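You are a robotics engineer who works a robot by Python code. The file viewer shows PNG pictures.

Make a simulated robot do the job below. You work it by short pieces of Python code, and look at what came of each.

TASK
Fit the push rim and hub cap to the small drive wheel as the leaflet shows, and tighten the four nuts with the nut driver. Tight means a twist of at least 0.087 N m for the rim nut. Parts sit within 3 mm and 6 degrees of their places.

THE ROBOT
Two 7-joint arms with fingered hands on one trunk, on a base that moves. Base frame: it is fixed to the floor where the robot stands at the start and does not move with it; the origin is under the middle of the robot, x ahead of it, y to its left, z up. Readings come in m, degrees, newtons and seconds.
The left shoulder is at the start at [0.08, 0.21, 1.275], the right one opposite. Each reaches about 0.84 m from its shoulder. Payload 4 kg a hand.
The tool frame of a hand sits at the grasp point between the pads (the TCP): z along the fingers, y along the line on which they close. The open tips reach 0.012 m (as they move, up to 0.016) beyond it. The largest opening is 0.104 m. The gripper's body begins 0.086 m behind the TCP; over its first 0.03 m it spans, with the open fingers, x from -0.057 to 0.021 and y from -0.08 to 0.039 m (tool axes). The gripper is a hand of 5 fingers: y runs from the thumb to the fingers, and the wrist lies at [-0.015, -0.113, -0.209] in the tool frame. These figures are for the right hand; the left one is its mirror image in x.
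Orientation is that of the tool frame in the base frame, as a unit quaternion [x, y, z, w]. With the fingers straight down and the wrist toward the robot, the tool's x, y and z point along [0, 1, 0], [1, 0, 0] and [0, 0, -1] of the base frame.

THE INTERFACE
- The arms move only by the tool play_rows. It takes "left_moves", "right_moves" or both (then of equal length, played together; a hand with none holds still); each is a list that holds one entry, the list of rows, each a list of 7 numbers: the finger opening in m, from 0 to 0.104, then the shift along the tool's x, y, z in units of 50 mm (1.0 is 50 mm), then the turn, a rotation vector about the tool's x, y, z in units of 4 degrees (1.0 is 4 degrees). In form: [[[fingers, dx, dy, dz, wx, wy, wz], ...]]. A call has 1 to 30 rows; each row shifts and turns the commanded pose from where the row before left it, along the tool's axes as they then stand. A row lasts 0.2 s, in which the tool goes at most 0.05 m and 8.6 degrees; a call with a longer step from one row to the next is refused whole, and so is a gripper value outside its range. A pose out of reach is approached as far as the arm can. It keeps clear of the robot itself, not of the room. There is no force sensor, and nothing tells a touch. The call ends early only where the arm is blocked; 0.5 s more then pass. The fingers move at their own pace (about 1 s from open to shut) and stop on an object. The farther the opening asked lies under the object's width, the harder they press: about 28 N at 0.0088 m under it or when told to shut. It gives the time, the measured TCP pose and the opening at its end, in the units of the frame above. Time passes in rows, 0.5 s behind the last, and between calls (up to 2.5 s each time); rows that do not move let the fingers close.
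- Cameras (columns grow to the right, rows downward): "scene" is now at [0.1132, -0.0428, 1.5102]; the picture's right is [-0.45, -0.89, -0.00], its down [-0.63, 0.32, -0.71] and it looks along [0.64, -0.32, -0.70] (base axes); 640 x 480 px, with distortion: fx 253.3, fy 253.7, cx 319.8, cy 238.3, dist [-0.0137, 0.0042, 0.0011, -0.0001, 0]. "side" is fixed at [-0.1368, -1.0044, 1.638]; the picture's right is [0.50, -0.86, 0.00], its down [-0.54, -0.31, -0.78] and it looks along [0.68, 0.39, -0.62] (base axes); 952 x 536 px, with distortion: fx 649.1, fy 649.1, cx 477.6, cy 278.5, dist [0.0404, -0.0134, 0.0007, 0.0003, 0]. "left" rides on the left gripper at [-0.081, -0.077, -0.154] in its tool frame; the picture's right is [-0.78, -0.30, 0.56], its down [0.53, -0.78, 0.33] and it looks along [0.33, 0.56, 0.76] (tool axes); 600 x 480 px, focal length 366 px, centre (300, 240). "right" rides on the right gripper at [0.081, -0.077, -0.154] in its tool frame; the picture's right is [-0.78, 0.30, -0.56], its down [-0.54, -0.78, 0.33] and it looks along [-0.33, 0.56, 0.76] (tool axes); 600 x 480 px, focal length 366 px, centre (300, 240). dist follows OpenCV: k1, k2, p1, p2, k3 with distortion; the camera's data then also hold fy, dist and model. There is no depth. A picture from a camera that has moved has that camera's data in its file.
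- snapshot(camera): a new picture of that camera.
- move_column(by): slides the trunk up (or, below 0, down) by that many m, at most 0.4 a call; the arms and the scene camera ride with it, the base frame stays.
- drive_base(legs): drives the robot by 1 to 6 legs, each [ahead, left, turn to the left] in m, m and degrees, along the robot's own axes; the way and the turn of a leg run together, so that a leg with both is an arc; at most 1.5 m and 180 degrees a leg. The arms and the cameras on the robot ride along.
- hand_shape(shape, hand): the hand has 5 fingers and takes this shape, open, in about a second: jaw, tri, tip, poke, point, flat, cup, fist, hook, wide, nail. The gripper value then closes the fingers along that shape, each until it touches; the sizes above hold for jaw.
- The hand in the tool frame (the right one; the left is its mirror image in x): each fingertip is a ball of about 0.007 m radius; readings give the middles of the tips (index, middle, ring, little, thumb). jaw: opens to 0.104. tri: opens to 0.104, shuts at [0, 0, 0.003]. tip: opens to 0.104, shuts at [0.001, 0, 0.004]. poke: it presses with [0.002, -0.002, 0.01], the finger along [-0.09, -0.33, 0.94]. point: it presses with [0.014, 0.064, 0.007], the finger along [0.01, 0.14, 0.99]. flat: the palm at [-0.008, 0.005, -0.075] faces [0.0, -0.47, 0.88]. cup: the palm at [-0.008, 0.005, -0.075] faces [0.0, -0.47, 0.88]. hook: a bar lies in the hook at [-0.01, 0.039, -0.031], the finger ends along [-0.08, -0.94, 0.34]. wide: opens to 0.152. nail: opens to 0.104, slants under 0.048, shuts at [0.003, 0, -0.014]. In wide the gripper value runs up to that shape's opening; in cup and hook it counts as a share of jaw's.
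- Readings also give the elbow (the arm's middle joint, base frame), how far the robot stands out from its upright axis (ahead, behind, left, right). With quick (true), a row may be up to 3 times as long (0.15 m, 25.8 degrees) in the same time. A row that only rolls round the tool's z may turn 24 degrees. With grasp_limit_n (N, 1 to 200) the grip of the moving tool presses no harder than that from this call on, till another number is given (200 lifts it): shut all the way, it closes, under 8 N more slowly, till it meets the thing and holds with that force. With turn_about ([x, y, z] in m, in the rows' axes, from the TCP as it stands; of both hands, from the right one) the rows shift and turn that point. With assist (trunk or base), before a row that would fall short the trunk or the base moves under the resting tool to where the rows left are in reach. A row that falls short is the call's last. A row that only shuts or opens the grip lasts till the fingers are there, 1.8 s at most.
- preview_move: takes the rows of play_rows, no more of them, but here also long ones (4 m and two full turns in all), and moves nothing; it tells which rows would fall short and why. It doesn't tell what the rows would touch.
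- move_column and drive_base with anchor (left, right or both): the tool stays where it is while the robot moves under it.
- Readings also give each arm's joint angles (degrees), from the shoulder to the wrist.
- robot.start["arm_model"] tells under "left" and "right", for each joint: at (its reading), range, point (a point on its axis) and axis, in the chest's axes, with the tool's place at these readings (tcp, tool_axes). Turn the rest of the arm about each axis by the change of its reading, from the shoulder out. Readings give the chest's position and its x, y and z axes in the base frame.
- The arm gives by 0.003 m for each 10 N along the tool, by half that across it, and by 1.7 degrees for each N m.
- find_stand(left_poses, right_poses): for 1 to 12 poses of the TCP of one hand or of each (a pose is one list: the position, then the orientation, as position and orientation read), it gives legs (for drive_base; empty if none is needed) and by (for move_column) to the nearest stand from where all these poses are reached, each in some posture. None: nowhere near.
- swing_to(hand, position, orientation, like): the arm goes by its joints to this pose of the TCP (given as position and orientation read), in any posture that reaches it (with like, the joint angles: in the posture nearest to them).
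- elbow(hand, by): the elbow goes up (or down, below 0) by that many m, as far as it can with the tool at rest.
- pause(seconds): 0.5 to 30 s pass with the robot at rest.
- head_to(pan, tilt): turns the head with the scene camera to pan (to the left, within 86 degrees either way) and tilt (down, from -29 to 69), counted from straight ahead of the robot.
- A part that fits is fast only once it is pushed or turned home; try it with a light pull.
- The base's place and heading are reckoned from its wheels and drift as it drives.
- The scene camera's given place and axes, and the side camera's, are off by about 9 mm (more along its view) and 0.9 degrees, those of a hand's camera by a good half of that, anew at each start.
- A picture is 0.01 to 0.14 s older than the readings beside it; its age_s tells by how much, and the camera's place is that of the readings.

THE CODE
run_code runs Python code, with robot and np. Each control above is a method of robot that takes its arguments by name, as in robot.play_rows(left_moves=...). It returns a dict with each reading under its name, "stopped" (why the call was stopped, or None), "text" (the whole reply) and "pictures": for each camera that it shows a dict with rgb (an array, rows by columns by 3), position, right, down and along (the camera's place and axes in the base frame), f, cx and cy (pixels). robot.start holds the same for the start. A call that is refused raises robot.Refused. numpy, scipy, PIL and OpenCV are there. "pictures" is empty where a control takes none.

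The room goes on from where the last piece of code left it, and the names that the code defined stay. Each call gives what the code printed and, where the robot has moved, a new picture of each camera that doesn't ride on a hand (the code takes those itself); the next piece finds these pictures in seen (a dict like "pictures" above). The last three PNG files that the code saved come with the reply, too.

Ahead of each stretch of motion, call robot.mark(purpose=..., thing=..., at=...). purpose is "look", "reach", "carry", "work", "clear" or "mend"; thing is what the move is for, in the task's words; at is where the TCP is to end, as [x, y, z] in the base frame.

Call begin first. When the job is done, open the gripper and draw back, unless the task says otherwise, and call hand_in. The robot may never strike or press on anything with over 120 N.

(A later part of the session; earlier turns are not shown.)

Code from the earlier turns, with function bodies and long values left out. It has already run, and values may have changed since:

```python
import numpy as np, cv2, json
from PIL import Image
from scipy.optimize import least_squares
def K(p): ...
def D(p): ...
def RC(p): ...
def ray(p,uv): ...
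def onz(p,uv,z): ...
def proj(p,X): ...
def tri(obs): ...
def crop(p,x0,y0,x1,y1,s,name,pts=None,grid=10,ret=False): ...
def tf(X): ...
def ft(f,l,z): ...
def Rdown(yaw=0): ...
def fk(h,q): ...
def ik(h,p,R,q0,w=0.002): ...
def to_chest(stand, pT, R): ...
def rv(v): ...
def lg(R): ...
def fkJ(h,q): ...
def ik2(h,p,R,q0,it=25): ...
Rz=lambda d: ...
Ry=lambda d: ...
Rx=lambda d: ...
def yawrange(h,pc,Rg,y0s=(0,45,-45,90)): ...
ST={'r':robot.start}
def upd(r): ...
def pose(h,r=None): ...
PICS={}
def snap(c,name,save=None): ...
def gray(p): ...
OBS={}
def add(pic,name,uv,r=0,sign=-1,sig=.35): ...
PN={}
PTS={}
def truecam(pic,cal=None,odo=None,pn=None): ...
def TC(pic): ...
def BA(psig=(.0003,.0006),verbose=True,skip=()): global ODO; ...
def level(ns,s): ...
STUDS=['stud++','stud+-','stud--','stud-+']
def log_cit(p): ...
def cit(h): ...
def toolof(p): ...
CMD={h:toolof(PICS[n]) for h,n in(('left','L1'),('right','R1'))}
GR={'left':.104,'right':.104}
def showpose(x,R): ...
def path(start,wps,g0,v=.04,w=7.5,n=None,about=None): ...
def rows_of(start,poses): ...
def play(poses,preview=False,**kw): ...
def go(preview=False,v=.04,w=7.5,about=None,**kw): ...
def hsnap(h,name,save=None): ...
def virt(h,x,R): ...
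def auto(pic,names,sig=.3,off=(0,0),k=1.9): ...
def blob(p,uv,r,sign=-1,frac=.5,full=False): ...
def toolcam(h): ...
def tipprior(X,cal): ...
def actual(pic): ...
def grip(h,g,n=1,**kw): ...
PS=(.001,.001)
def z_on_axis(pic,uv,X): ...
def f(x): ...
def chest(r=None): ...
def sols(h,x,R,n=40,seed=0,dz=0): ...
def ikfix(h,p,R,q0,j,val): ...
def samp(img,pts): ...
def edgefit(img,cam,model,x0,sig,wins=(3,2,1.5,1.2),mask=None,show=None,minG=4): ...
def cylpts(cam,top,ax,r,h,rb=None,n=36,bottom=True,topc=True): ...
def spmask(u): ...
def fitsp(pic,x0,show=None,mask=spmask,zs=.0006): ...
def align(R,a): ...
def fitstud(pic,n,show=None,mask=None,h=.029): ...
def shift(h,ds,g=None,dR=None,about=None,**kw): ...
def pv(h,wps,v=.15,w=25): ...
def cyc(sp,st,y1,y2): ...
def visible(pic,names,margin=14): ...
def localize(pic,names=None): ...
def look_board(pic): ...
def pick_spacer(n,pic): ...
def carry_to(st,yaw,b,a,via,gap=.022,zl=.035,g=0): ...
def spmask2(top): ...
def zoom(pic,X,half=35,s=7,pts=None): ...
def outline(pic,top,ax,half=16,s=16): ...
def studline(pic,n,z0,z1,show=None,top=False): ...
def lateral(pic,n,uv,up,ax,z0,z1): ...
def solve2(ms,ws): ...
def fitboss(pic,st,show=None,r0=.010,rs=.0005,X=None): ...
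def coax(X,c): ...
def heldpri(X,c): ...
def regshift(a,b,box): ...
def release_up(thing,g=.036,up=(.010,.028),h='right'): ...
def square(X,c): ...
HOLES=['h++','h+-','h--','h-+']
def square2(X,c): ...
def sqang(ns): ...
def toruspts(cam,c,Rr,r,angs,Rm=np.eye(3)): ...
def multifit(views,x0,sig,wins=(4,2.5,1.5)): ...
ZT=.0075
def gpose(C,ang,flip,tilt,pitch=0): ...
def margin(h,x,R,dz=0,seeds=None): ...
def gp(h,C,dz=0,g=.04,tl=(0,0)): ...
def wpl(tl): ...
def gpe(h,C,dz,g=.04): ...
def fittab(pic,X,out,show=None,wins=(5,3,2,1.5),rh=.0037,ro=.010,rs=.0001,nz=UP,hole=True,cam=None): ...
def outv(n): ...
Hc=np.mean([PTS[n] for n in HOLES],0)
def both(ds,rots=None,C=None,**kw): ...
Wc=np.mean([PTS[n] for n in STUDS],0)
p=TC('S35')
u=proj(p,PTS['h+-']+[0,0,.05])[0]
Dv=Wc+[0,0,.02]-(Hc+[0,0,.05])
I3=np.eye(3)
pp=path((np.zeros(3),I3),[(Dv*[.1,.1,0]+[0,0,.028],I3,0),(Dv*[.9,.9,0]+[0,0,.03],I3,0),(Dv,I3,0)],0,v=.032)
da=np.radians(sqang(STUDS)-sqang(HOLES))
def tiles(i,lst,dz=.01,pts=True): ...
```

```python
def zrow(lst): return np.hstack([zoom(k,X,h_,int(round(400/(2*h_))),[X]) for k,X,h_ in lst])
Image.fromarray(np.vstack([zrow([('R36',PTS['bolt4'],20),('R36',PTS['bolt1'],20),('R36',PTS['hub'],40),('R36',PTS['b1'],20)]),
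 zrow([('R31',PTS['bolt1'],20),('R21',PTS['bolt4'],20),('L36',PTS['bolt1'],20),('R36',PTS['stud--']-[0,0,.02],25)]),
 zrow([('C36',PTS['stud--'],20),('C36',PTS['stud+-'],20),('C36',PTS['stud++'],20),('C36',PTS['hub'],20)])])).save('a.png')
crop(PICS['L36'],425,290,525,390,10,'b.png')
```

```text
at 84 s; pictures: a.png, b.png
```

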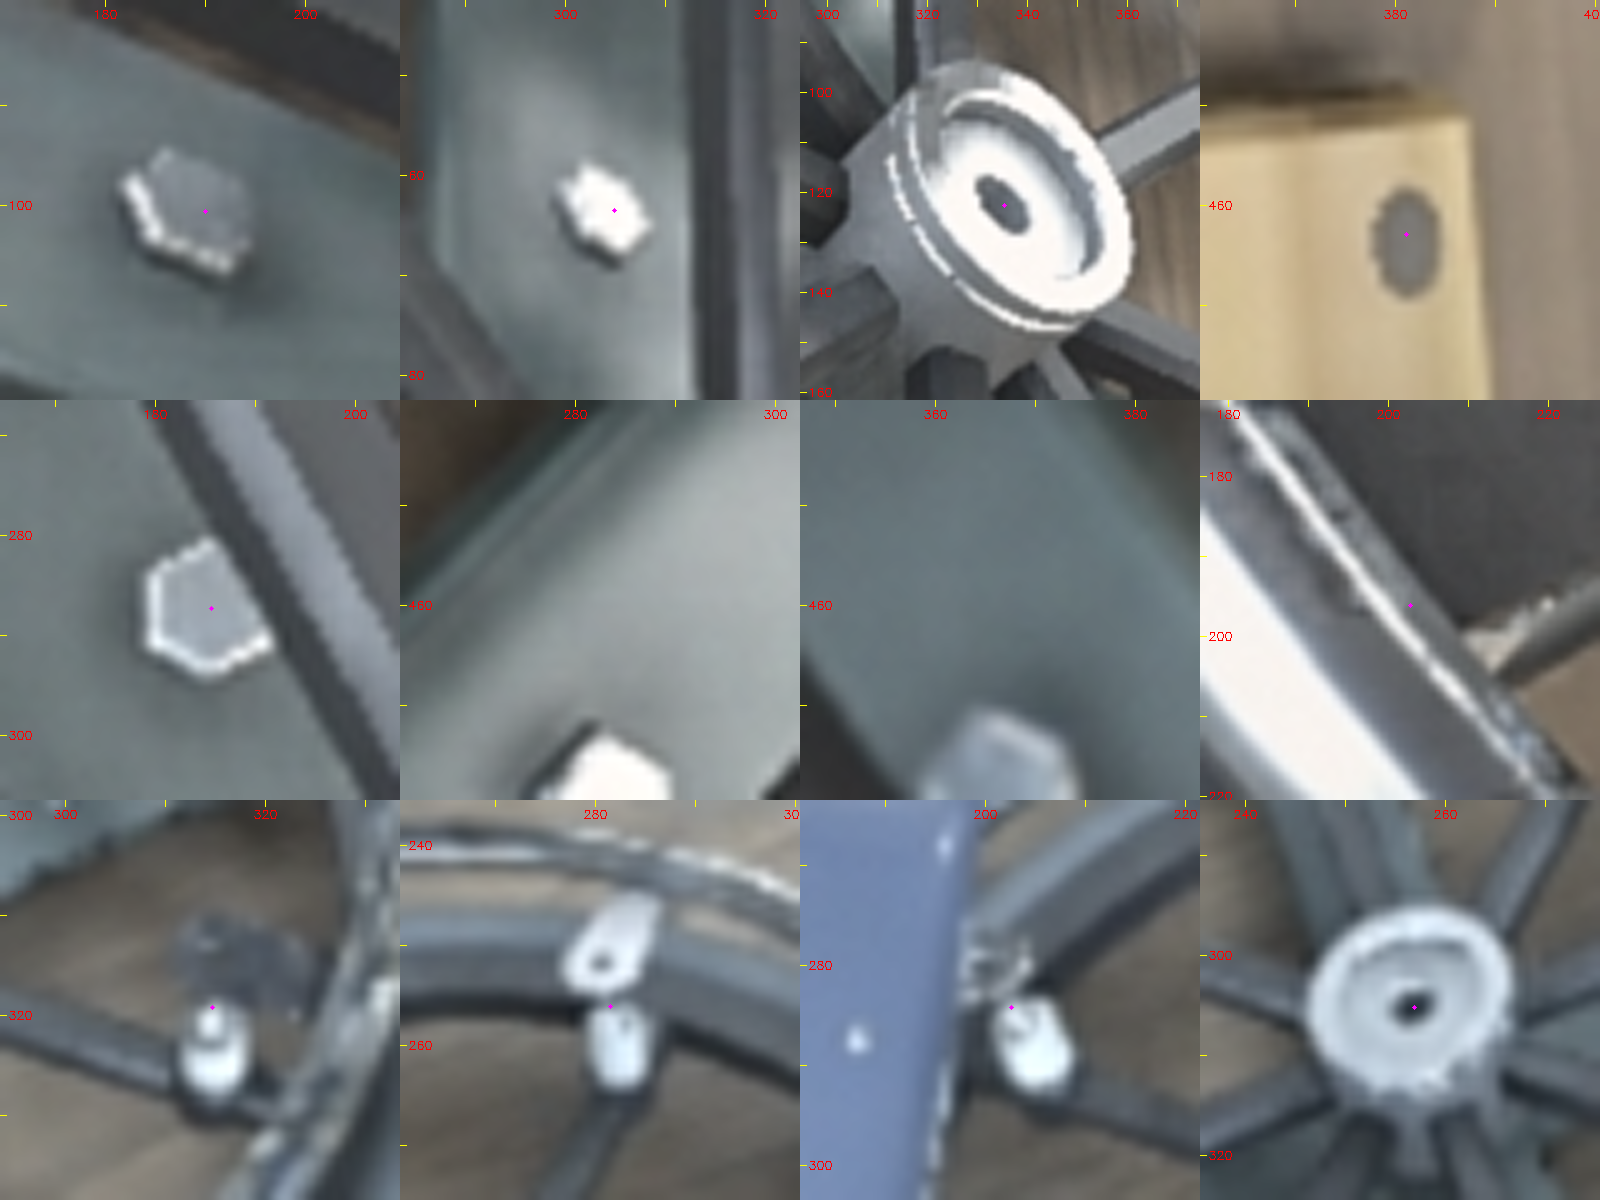

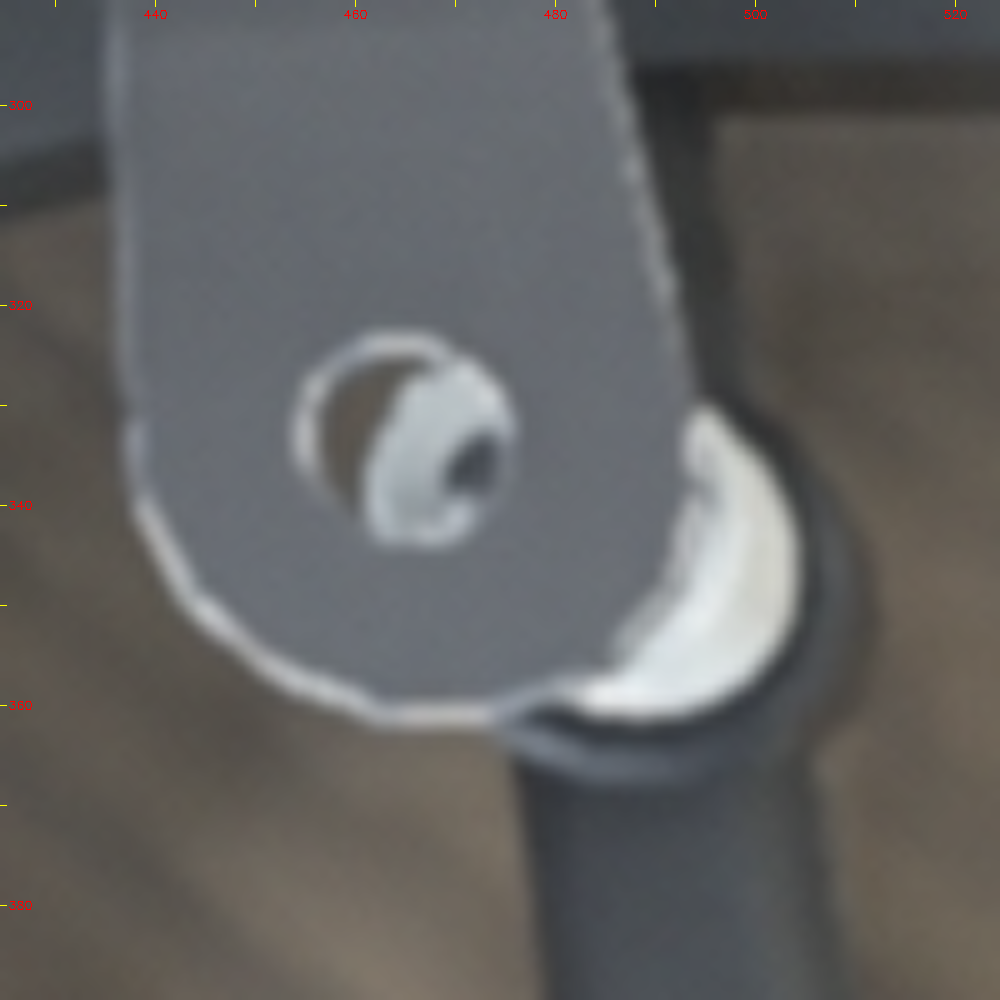

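```python
def arcs_left(pic,show=None):
    p=TC(pic);X=PTS['stud++'];zb=.0303
    ang=lambda c,r,th:c+r*np.c_[np.cos(th),np.sin(th),0*th]
    th=np.linspace(0,2*np.pi,120,endpoint=False)
    hole=fittab(pic,onz(p,(463,334),X[2]+.02),outv('h++'),rh=.0034,ro=.0103,hole=False)
    def model(x):
        c=X+[x[0],x[1],0]
        return [np.vstack([ang(c-[0,0,.0105],.008,t),ang(c-[0,0,zb-.0005],.008,t),ang(c-[0,0,zb+.0005],.0106,t)]) for t in(th,th+.02)]
    idx=np.repeat([0,1,2],120);uc=proj(p,X-[0,0,.0105])[0]
    def mask(u):
        dh=np.linalg.norm(u-hole,axis=1)
        return np.where(idx==0,(dh<7)&(u[:,0]<uc[0]-8),np.where(idx==1,(dh>31)&(u[:,0]>uc[0]+5)&(u[:,1]>uc[1]-8),(dh>31)&(u[:,1]>uc[1]+20)&(u[:,0]<uc[0]+18)))
    x,sd,rms,m=edgefit(p['rgb'],p,model,[0,0],[.003,.003],wins=(4,2.5,1.5),mask=mask,show=show and((440,305,520,385),10,show))
    print(x*1e3,sd*1e3,rms,m);return proj(p,X+[x[0],x[1],0])[0],hole
uv,hL=arcs_left('L36','b.png');add('L36','stud++',uv,sig=.5)
add('R36','bolt4',(189.3,99.2),sig=.6);add('R36','bolt1',(304,63),sig=.6);add('R36','hub',(335,122),10,sig=.4);add('R36','b1',(381,463.5),8,sig=.4);add('R36','stud++',(419.2,70.7),sig=.5)
add('R31','bolt1',(185.7,287),sig=.5)
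add('C36','hub',(256.5,304.7),3);add('C36','stud--',(314,318.7),sig=.6);auto('C36',['bolt3']);auto('S36',['b1','b2','b3']);add('S36','stud++',OBS[('S14','stud++')][0],sig=.3);add('S36','stud-+',OBS[('S21','stud-+')][0],sig=.3)
BA(psig=PS,verbose=False)
RH=np.mean([np.linalg.norm((PTS[n]-np.mean([PTS[k] for k in STUDS],0))[:2]) for n in STUDS]);print(RH)
def ringfit(obs,toolz,z0,tilt_sd=.006):
    """obs: (pic,stud name,uv,sigma); toolz: (pic,stud name,z of the hole in the tool)"""
    Wc=np.mean([PTS[n] for n in STUDS],0);rel={n:np.r_[(PTS[n]-Wc)[:2],0] for n in STUDS};cams={o[0]:TC(o[0]) for o in obs}
    H=lambda x,n:Wc+x[:3]+rv(x[3:])@rel[n]
    def f(x):
        r=[(proj(cams[k],H(x,n))[0]-uv)/s for k,n,uv,s in obs]
        for k,n,z in toolz:
            xx,R=actual(k);r.append([((R.T@(H(x,n)-xx))[2]-z)/.0006])
        return np.r_[np.concatenate(r),x[3:5]/tilt_sd]
    s=least_squares(f,[0,0,z0,0,0,0],x_scale=.001);x=s.x;sd=np.sqrt(np.diag(np.linalg.inv(s.jac.T@s.jac)))
    print('ring offset mm',np.round(tf(x[:3])*1e3,2),'rot deg',np.round(np.degrees(tf(x[3:])),2),'sd',np.round(sd[:3]*1e3,2),np.round(np.degrees(sd[3:]),2))
    for n in STUDS: print('  ',n,np.round(tf(H(x,n)-PTS[n])*1e3,2))
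    print('  res',[(k,n,np.round(proj(cams[k],H(x,n))[0]-uv,1).tolist()) for k,n,uv,s_ in obs])
    return x
TZ={}
for k,n in(('L33','h++'),('R33','h--')):
    x,R=actual(k);TZ[n]=(R.T@(PTS[n]-x))[2]
print(TZ)
def tabR(pic): return fittab(pic,onz(TC(pic),(231.4,166.5),actual(pic)[0][2]-TZ['h--']),outv('h--'),rh=.0036,ro=.0106,wins=(3,2,1.5))
obs=[('L36','stud++',hL,.4),('R36','stud--',tabR('R36'),.4),('R36','stud++',blob(PICS['R36'],(432.5,58.5),3),.4),('S36','stud++',blob(PICS['S36'],(500,208.6),2.5),.25),('S36','stud-+',blob(PICS['S36'],(403.5,249.6),2.5),.25),('C36','stud-+',blob(PICS['C36'],(216.6,358.5),2.5),.3),('C36','stud+-',blob(PICS['C36'],(280.2,251.2),2),.3)]
xr=ringfit(obs,[('L36','stud++',TZ['h++']),('R36','stud--',TZ['h--'])],.02)
```

```text
L36 tab [464.39 335.22] [1.39 1.22] r [ 3.4 10.6] 0.62 33
[1.5097 0.3128] [0.0395 0.0267] 0.5789377645477426 68
bolt3 [299.4 297.2] [ 0.  -0.1]; 
b1 [633.  363.3] [ 0.  -0.1]; b2 [498.2 454.5] [0. 0.]; b3 [727.6 432.8] [0. 0.]; 
cost 71.8 dof 459
scene [ 5.8  7.6 -0.6] [0.21 0.45 0.13] sd [1.7 2.2 1.2] [0.16 0.11 0.08]
side [ 4.2 -0.5  2.9] [ 0.2  -0.44 -0.13] sd [1.5 1.7 1.3] [0.07 0.07 0.06]
left [ 2.4  6.1 -8. ] [-0.14  0.47 -0.16] sd [0.8 0.8 0.9] [0.13 0.12 0.09]
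right [-1.4  4.4  0.2] [ 0.19 -0.06 -0.01] sd [0.6 0.5 0.8] [0.07 0.07 0.06]
S27 rms 0.27 [-0.  0. -0.] [0. 0. 0.] [('held27', [-0.7, 0.6])]
0.1619419007016441
{'h++': np.float64(0.006461170575807987), 'h--': np.float64(0.0068787885376862075)}
R36 tab [231.64 165.92] [ 0.24 -0.58] r [ 3.54 10.93] 0.44 49
ring offset mm [-0.46 -1.25 21.44] rot deg [0.41 1.   0.63] sd [0.14 0.14 0.23] [0.15 0.09 0.04]
   stud++ [-1.74  0.02 19.93]
   stud+- [ 0.78  0.03 18.92]
   stud-- [ 0.82 -2.52 22.54]
   stud-+ [-1.7  -2.53 24.36]
  res [('L36', 'stud++', [0.4, -0.6]), ('R36', 'stud--', [-0.7, 0.5]), ('R36', 'stud++', [0.4, -1.0]), ('S36', 'stud++', [-0.2, 0.0]), ('S36', 'stud-+', [-0.4, 0.3]), ('C36', 'stud-+', [0.1, -0.0]), ('C36', 'stud+-', [0.0, -0.2])]
at 84 s; pictures: b.png
```

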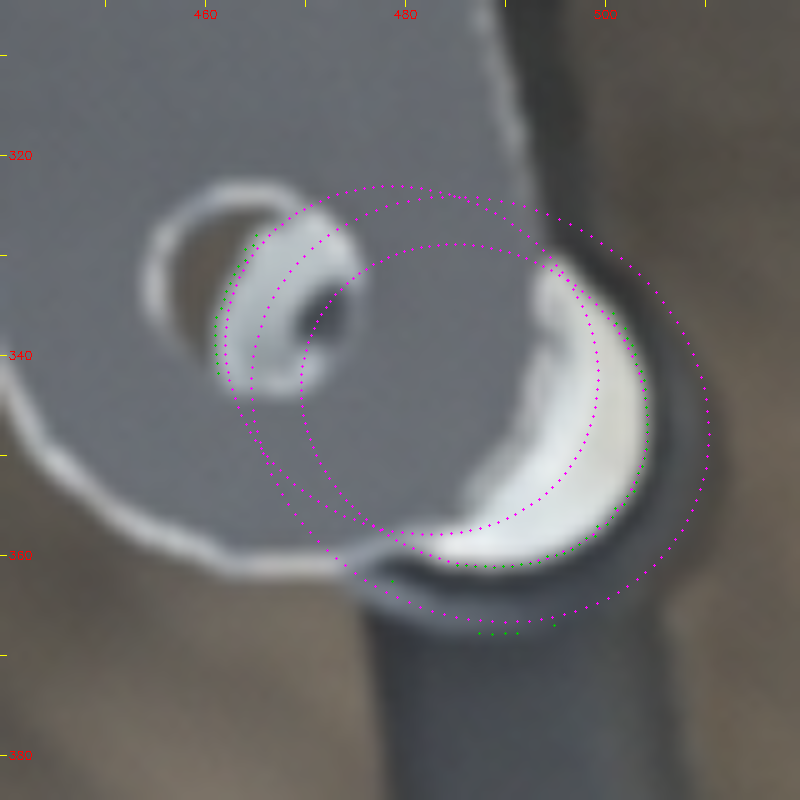

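```python
obs[0]=('L36','stud++',np.array([464.4,333.5]),.5)
xr=ringfit(obs,[('L36','stud++',TZ['h++']),('R36','stud--',TZ['h--'])],.02)
Wc=np.mean([PTS[n] for n in STUDS],0)
def ringmove(xr,z,fr=(.5,1),zs=None,k=1):
    d=np.r_[-xr[:2]*k,0];zs=zs or [(z-xr[2])*f for f in fr]
    return both([d*f+[0,0,zz] for f,zz in zip(fr,zs)],[-xr[3:]*f*k for f in fr],Wc+xr[:3])
ringmove(xr,.006,(.3,.7,1))
def ringlook(i):
    hsnap('left',f'L{i}');hsnap('right',f'R{i}');snap('side',f'S{i}');snap('scene',f'C{i}')
    Image.fromarray(np.vstack([tiles(i,[('L','stud++',40),('R','stud--',40),('R','stud++',20),('C','stud-+',20)],.003,False),tiles(i,[('S','stud++',20),('S','stud-+',20),('C','stud--',20),('C','stud+-',20)],.003,False)])).save('b.png')
ringlook(37);print(ST['r']['right_joint angles'])
```

```text
ring offset mm [-0.01 -0.77 21.02] rot deg [0.42 0.9  0.59] sd [0.17 0.15 0.24] [0.15 0.09 0.05]
   stud++ [-1.2   0.42 19.73]
   stud+- [ 1.15  0.43 18.69]
   stud-- [ 1.18 -1.95 21.91]
   stud-+ [-1.17 -1.96 23.76]
  res [('L36', 'stud++', [0.5, -0.5]), ('R36', 'stud--', [-0.5, 0.3]), ('R36', 'stud++', [0.5, -1.0]), ('S36', 'stud++', [-0.1, -0.1]), ('S36', 'stud-+', [-0.3, 0.4]), ('C36', 'stud-+', [-0.1, -0.0]), ('C36', 'stud+-', [-0.1, -0.2])]
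left t 84.6 tf [ 0.9092 -0.0903  0.9418] yaw/tilts [67.53  0.56 -0.7 ] err [-1.8  1.   0.5] w 0.0074 stop None
right t 84.6 tf [ 0.7588 -0.4616  0.9422] yaw/tilts [67.43  0.33 -0.92] err [ 0.9 -0.8  1.7] w 0.0097 stop None
L37 cam-derived tf [ 0.9106 -0.0908  0.9419] yaw/tilts [67.53  0.57 -0.65] vs cmd [-0.4  0.6  0.6] [-0.07  0.31  0.03]
R37 cam-derived tf [ 0.7574 -0.4624  0.9409] yaw/tilts [67.47  0.39 -1.03] vs cmd [-0.5 -1.7  0.5] [-0.04 -0.11 -0.03]
[29.4, 20.4, -6.1, 99.4, 43.1, -112.5, -72.0]
at 85 s; pictures: scene, side, b.png
```

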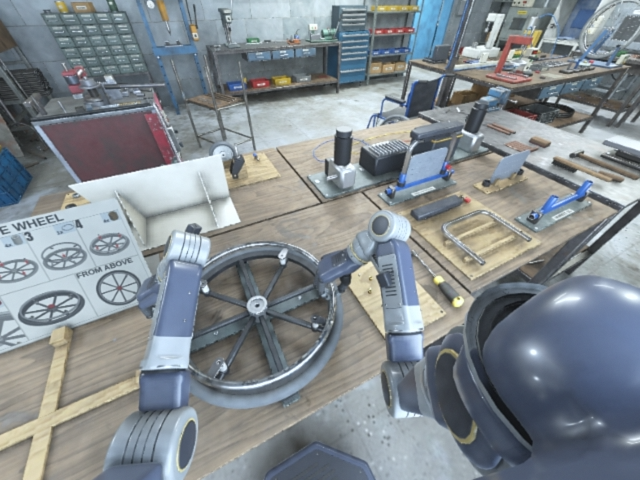

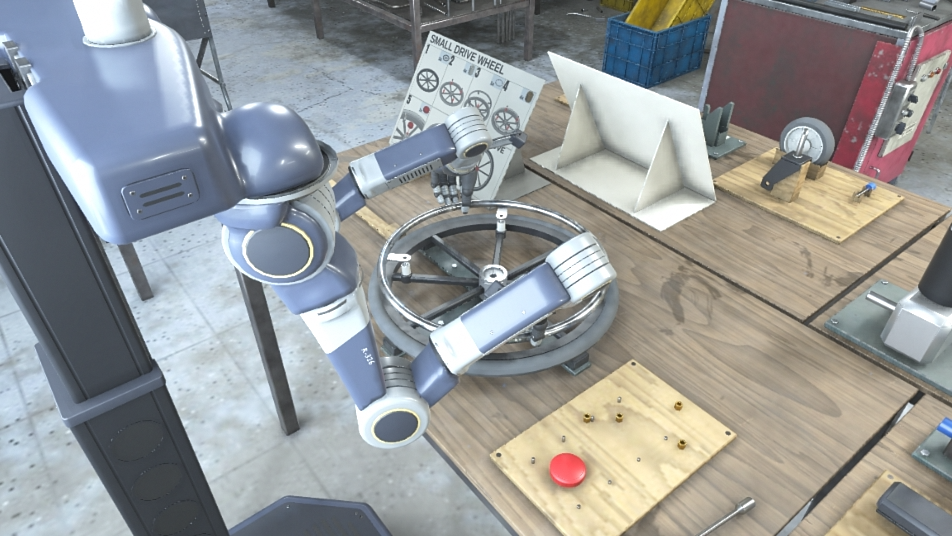

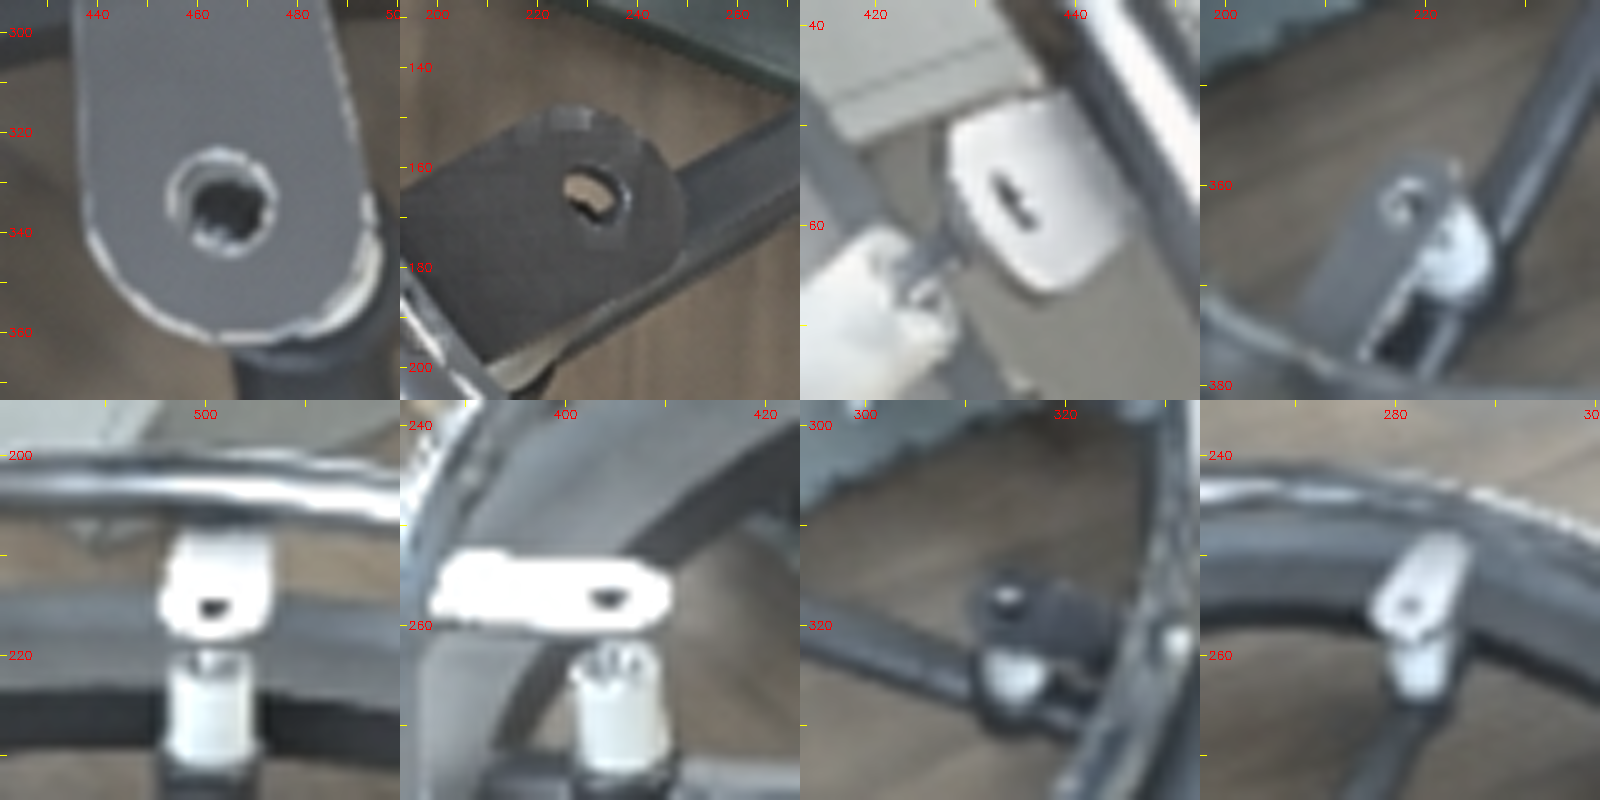

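```python
def track(a,b,n,half=9,sig=None):
    uv=OBS[(a,n)][0];d=proj(TC(b),PTS[n])[0]-proj(TC(a),PTS[n])[0];x0,y0=int(uv[0])-half,int(uv[1])-half
    A=cv2.GaussianBlur(gray(PICS[a]).astype(np.float32),(0,0),.7);B=cv2.GaussianBlur(gray(PICS[b]).astype(np.float32),(0,0),.7)
    Wm=np.array([[1,0,x0+d[0]],[0,1,y0+d[1]]],np.float32);cc,Wm=cv2.findTransformECC(A[y0:y0+2*half+1,x0:x0+2*half+1],B,Wm,cv2.MOTION_AFFINE,(3,100,1e-5),None,1)
    u2=Wm@np.r_[uv-[x0,y0],1];print(n,np.round(u2,1),np.round(u2-uv-d,1),'cc %.2f'%cc,end='; ')
    if cc>.85: add(b,n,u2,sig=sig or OBS[(a,n)][1])
for n,hf in(('bolt4',11),('bolt1',8),('hub',22),('b1',9)): track('R36','R37',n,hf)
print()
add('L37','stud++',(465.7,335.8),sig=.6);add('C37','hub',(256.5,304.7),3);auto('C37',['bolt3']);auto('S37',['b1','b2','b3'])
BA(psig=PS,verbose=False)
obs=[('L37','stud++',np.array([464.5,333.6]),.5),('R37','stud--',tabR('R37'),.4),('R37','stud++',np.array([433.4,57.3]),.5),('S37','stud++',blob(PICS['S37'],(500.5,214.8),2.5),.25),('S37','stud-+',blob(PICS['S37'],(404,257),2.5),.25),('C37','stud-+',np.array([218,361]),.5),('C37','stud+-',blob(PICS['C37'],(281,254.6),2),.3),('C37','stud--',np.array([314,317]),.5)]
xr=ringfit(obs,[('L37','stud++',TZ['h++']),('R37','stud--',TZ['h--'])],.006)
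Image.fromarray(np.hstack([zoom('L37',PTS['stud++'],16,18,[PTS['stud++']]),zoom('R37',PTS['stud--'],16,18,PTS['stud--']+.0027*np.array([[np.cos(t),np.sin(t),0] for t in np.linspace(0,6.28,25)]))])).save('a.png')
```

```text
bolt4 [196.5  85.8] [-0.5  0.4] cc 0.92; bolt1 [310.9  49.1] [-1.3 -1.5] cc 0.87; hub [347.1 111.5] [-1. -0.] cc 0.95; b1 [395.9 464.3] [-1.2  0.8] cc 0.99; 
bolt3 [299.3 297.1] [-0.  -0.1]; 
b1 [633.  363.3] [ 0.  -0.1]; b2 [498.2 454.5] [ 0. -0.]; b3 [727.6 432.8] [0. 0.]; 
cost 76.6 dof 479
scene [ 5.8  7.4 -0.6] [0.2  0.45 0.13] sd [1.6 2.2 1.2] [0.16 0.11 0.08]
side [ 4.6 -0.6  2.6] [ 0.19 -0.45 -0.11] sd [1.4 1.6 1.3] [0.07 0.07 0.05]
left [ 2.3  6.1 -7.9] [-0.14  0.49 -0.17] sd [0.8 0.8 0.9] [0.12 0.12 0.09]
right [-1.3  4.4  0.4] [ 0.17 -0.05 -0.01] sd [0.6 0.5 0.8] [0.06 0.07 0.05]
S27 rms 0.28 [-0.  0. -0.] [0. 0. 0.] [('held27', [-0.7, 0.6])]
R37 tab [232.15 165.6 ] [ 0.75 -0.9 ] r [ 3.43 10.65] 0.61 51
ring offset mm [0.25 0.25 4.52] rot deg [ 0.42  0.18 -0.15] sd [0.17 0.15 0.25] [0.15 0.1  0.05]
   stud++ [ 0.55 -0.06  4.69]
   stud+- [-0.06 -0.05  3.65]
   stud-- [-0.05  0.56  3.95]
   stud-+ [0.56 0.55 5.8 ]
  res [('L37', 'stud++', [-0.0, -0.2]), ('R37', 'stud--', [-0.1, 0.3]), ('R37', 'stud++', [1.1, 0.0]), ('S37', 'stud++', [0.0, -0.2]), ('S37', 'stud-+', [-0.0, 0.1]), ('C37', 'stud-+', [0.1, 1.1]), ('C37', 'stud+-', [-0.1, 0.1]), ('C37', 'stud--', [0.4, 1.5])]
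at 85 s; pictures: a.png
```

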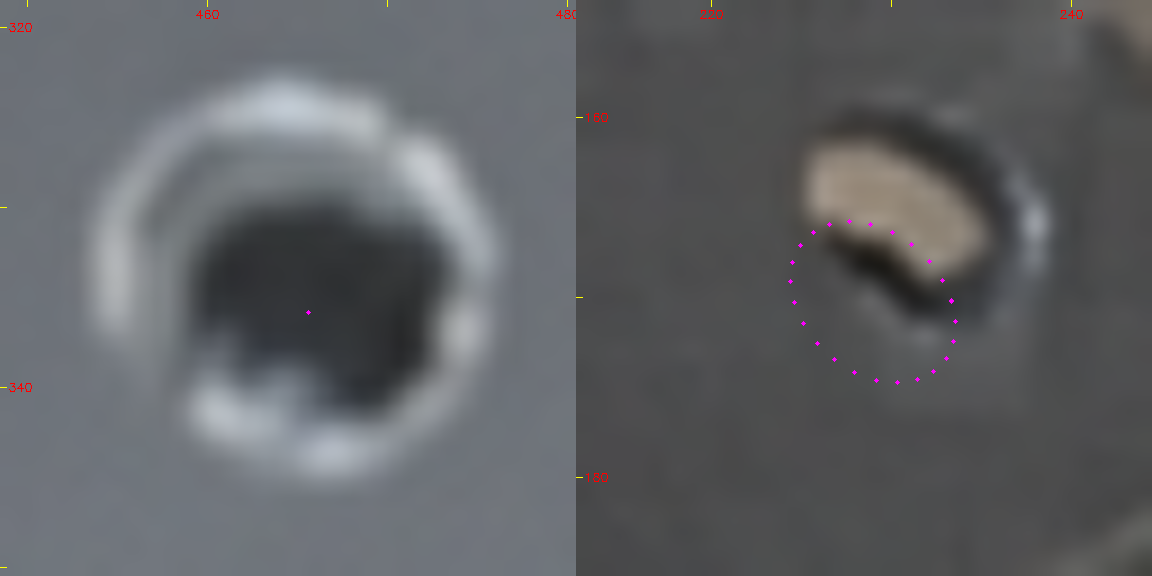

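```python
ringmove(xr,0,(1,1,1,1),zs=[-.001,-.003,-.005,-.0075],k=.8)
ringlook(38)
```

```text
left t 86.6 tf [ 0.9104 -0.0906  0.9324] yaw/tilts [67.68  0.9  -1.05] err [-0.   0.7 -0.5] w 0.0065 stop None
right t 86.6 tf [ 0.7582 -0.4606  0.9356] yaw/tilts [67.78  0.79 -1.16] err [0.2 0.5 1.8] w 0.0096 stop None
L38 cam-derived tf [ 0.9104 -0.09    0.9334] yaw/tilts [67.7   0.94 -0.84] vs cmd [-0.   1.3  0.5] [-0.11  0.3   0.08]
R38 cam-derived tf [ 0.7578 -0.4601  0.9356] yaw/tilts [67.63  0.78 -1.13] vs cmd [-0.3  1.   1.8] [-0.08 -0.04  0.02]
at 87 s; pictures: scene, side, b.png
```

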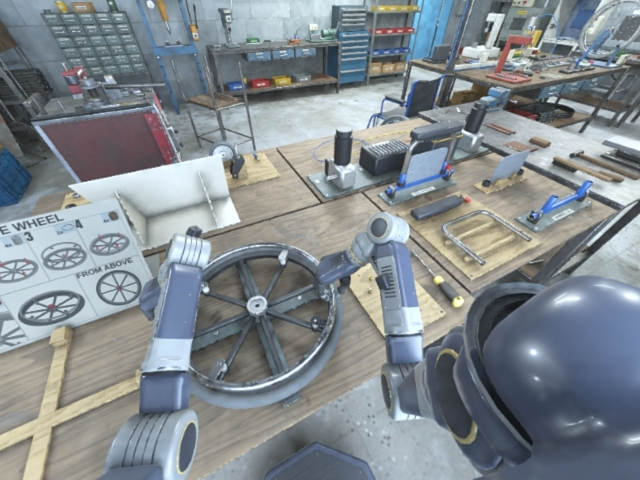

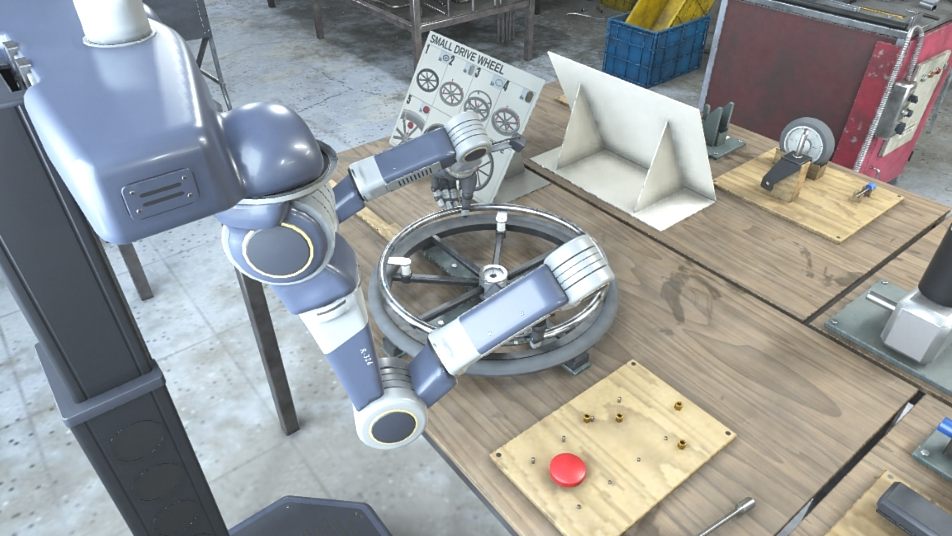

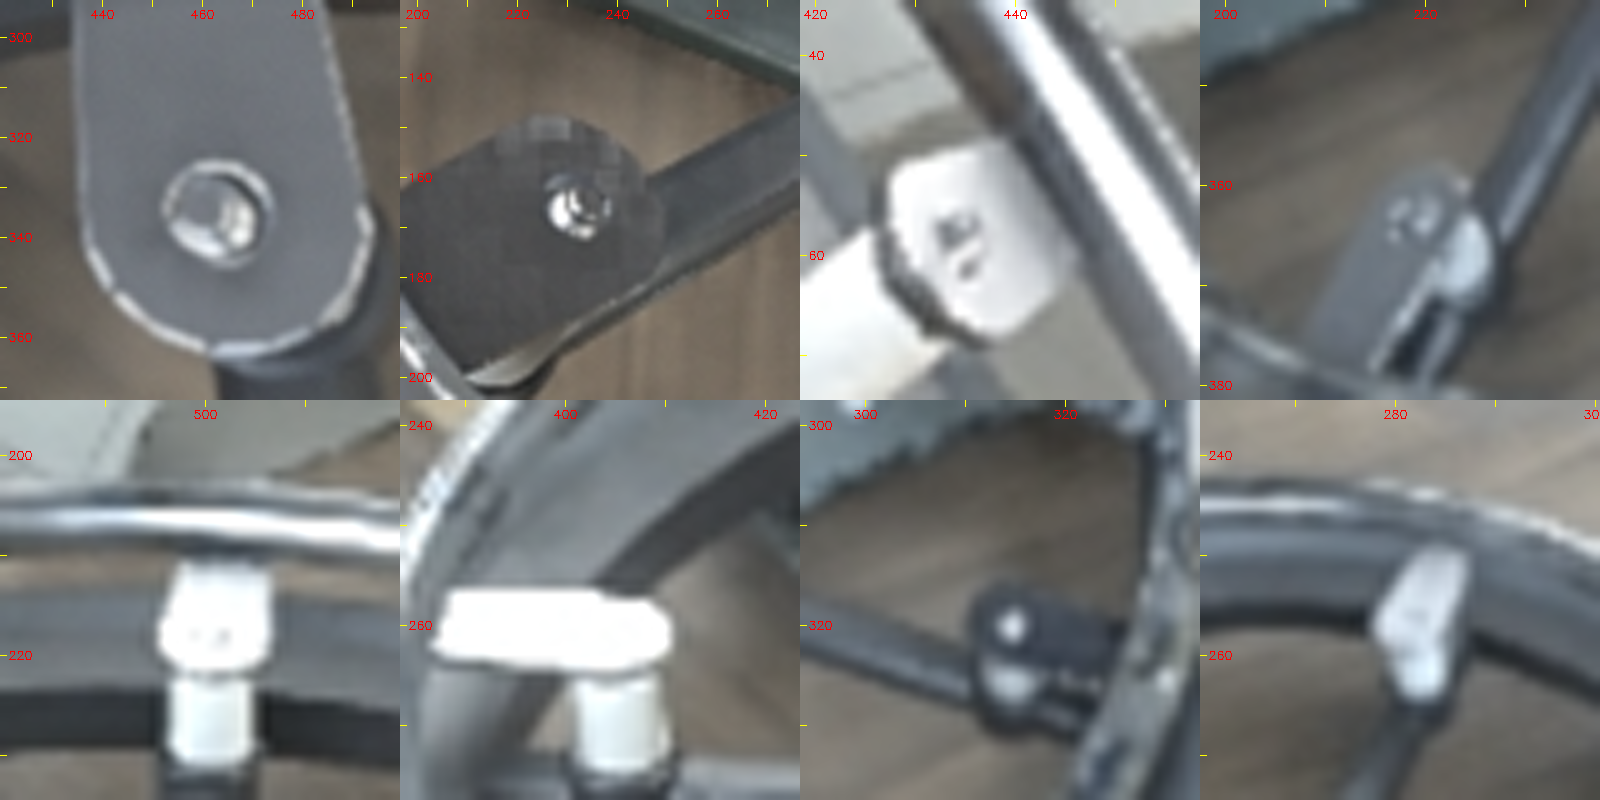

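```python
both([[0,0,-z] for z in(.002,.0045,.006)])
ringlook(39);Image.open('b.png').save('a.png')
robot.mark(purpose='clear',thing='push rim',at=(CMD['right'][0]+[0,0,.04]).tolist())
play({h:[(CMD[h][0]+[0,0,z],CMD[h][1],.036) for z in(0,.012,.032,.045)] for h in('left','right')})
ringlook(40)
```

```text
left t 87.7 tf [ 0.911  -0.0928  0.9292] yaw/tilts [67.78  0.79 -1.16] err [ 0.6 -1.5  2.3] w 0.0058 stop None
right t 87.7 tf [ 0.7589 -0.461   0.9322] yaw/tilts [67.57  0.78 -1.16] err [0.9 0.1 4.4] w 0.009 stop None
L39 cam-derived tf [ 0.9118 -0.0929  0.9298] yaw/tilts [67.75  0.96 -1.2 ] vs cmd [ 1.5 -1.6  2.9] [-0.27 -0.03  0.14]
R39 cam-derived tf [ 0.758  -0.4615  0.9339] yaw/tilts [67.55  0.87 -1.18] vs cmd [-0.  -0.4  6. ] [-0.18 -0.04 -0.07]
left t 90.0 tf [ 0.9097 -0.0917  0.9717] yaw/tilts [67.68  1.02 -0.82] err [-0.7 -0.4 -0.2] w 0.035 stop None
right t 90.0 tf [ 0.7586 -0.4594  0.9748] yaw/tilts [67.57  0.78 -1.04] err [0.6 1.7 2. ] w 0.037 stop None
L40 cam-derived tf [ 0.9106 -0.0931  0.9726] yaw/tilts [67.74  0.97 -0.86] vs cmd [ 0.2 -1.7  0.7] [-0.15  0.29  0.12]
R40 cam-derived tf [ 0.7567 -0.4603  0.9748] yaw/tilts [67.56  0.85 -1.09] vs cmd [-1.4  0.8  2. ] [-0.13  0.03 -0.05]
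at 90 s; pictures: scene, side, a.png, b.png
```

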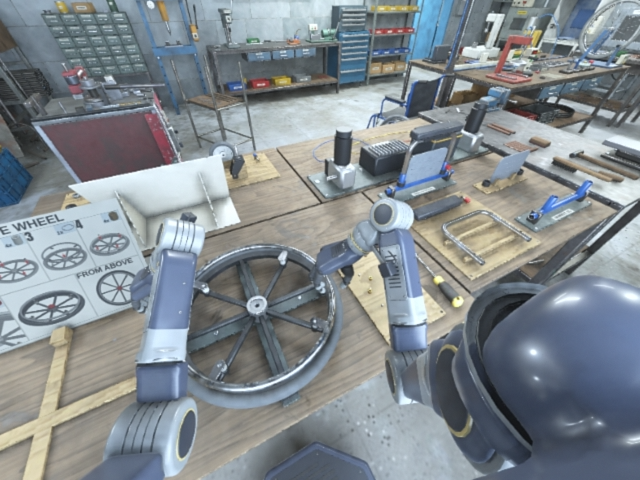

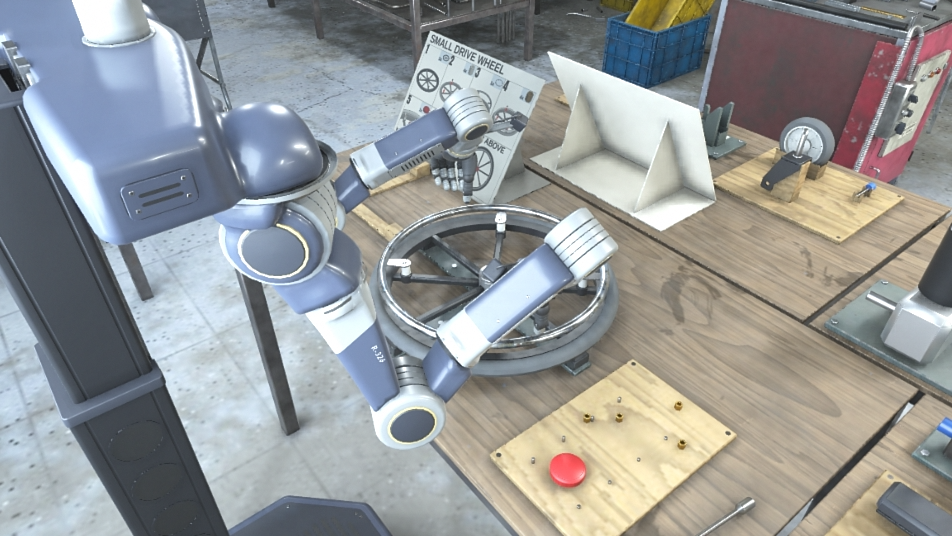

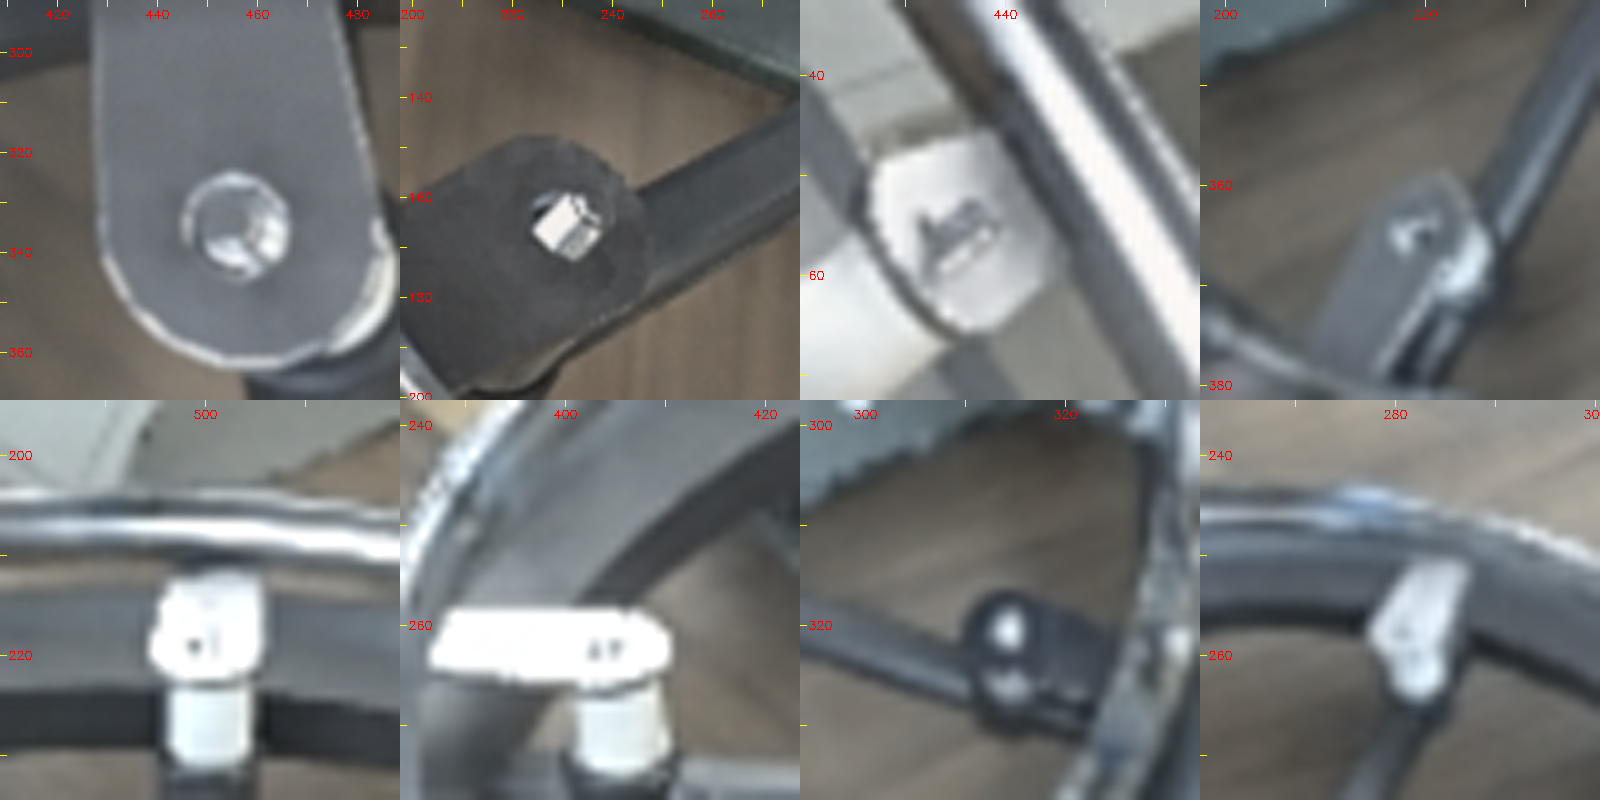

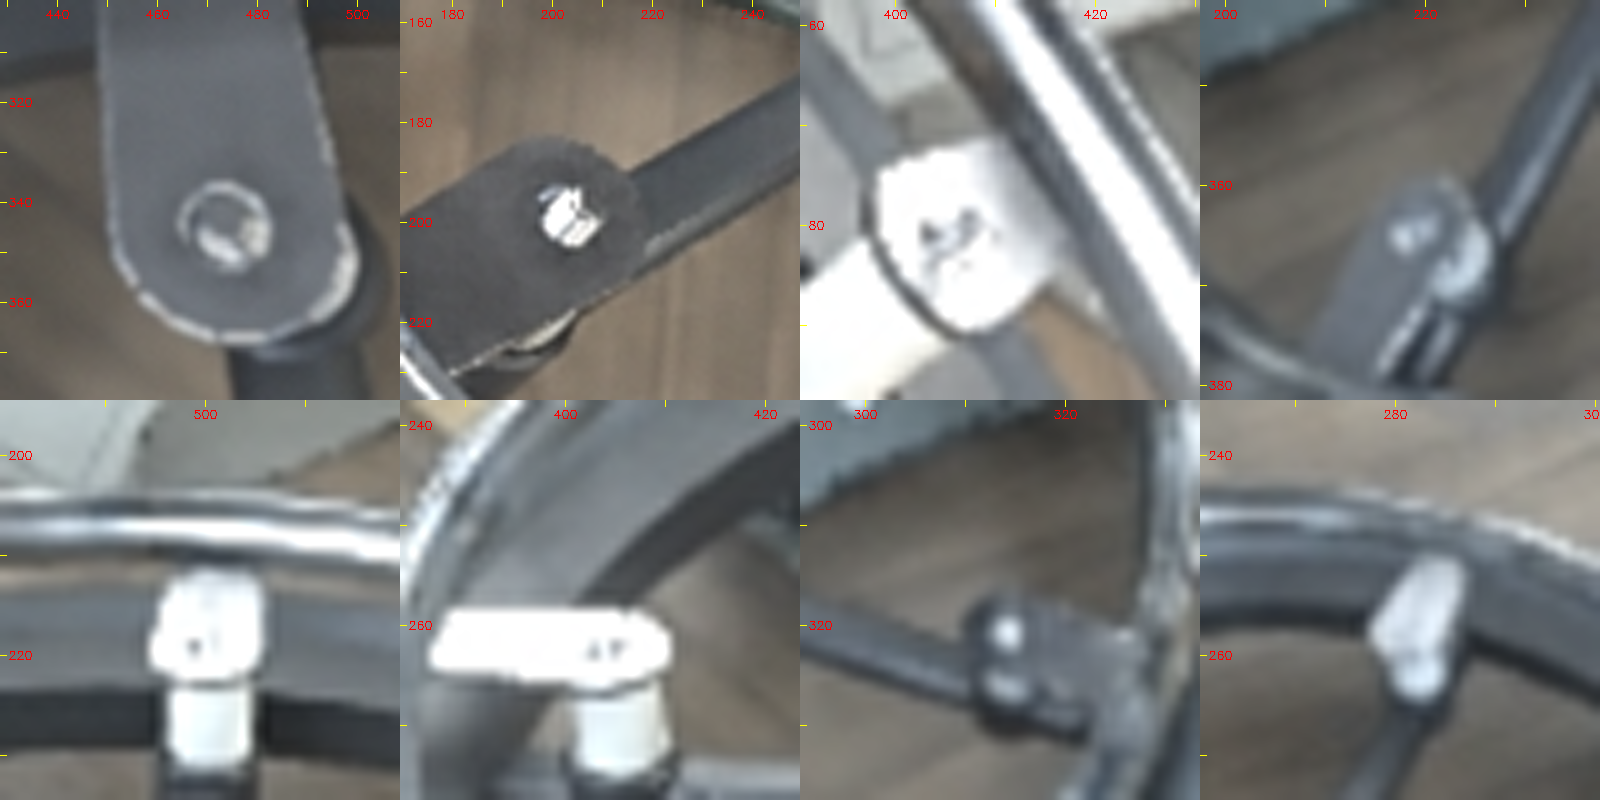

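```python
for box in[(430,355,520,378),(595,270,622,330),(560,355,595,378),(368,300,385,335),(420,245,470,270)]:
    print(box,regshift('S36','S40',box),regshift('S38','S40',box)[0])
for box in[(240,290,275,320),(200,385,290,410),(280,392,305,410)]: print(box,regshift('C36','C40',box),regshift('C38','C40',box)[0])
Image.fromarray(np.vstack([np.hstack([crop(PICS[k],485,200,515,245,10,None,ret=True) for k in('S37','S38','S39','S40')]),np.hstack([crop(PICS[k],390,245,420,290,10,None,ret=True) for k in('S37','S38','S39','S40')])])).save('a.png')
Image.fromarray(np.hstack([crop(PICS['R40'],380,60,430,110,12,None,ret=True),crop(PICS['R40'],178,178,228,228,12,None,ret=True)])).save('b.png')
```

```text
(430, 355, 520, 378) (array([ 0.6147, -0.7317]), 0.9756206744361197) [ 2.9991 -1.8409]
(595, 270, 622, 330) (array([4.3996, 0.9371]), 0.6747934133108224) [ 1.8595 -0.8737]
(560, 355, 595, 378) (array([-0.0439,  0.0084]), 0.9984911282729853) [-0.0312  0.0045]
(368, 300, 385, 335) (array([1.3178, 1.5029]), 0.9193823992191537) [4.0952 5.6032]
(420, 245, 470, 270) (array([-0.3739, -0.0334]), 0.9503777564289524) [0.2051 0.0327]
(240, 290, 275, 320) (array([-0.21  , -0.1127]), 0.9924721199852884) [-0.1392 -0.0018]
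(200, 385, 290, 410) (array([-2.6419,  3.3733]), 0.6479092396848363) [-0.2272  0.6692]
(280, 392, 305, 410) (array([-0.1194, -0.1628]), 0.99115993992754) [-0.2035 -0.0282]
at 90 s; pictures: a.png, b.png
```

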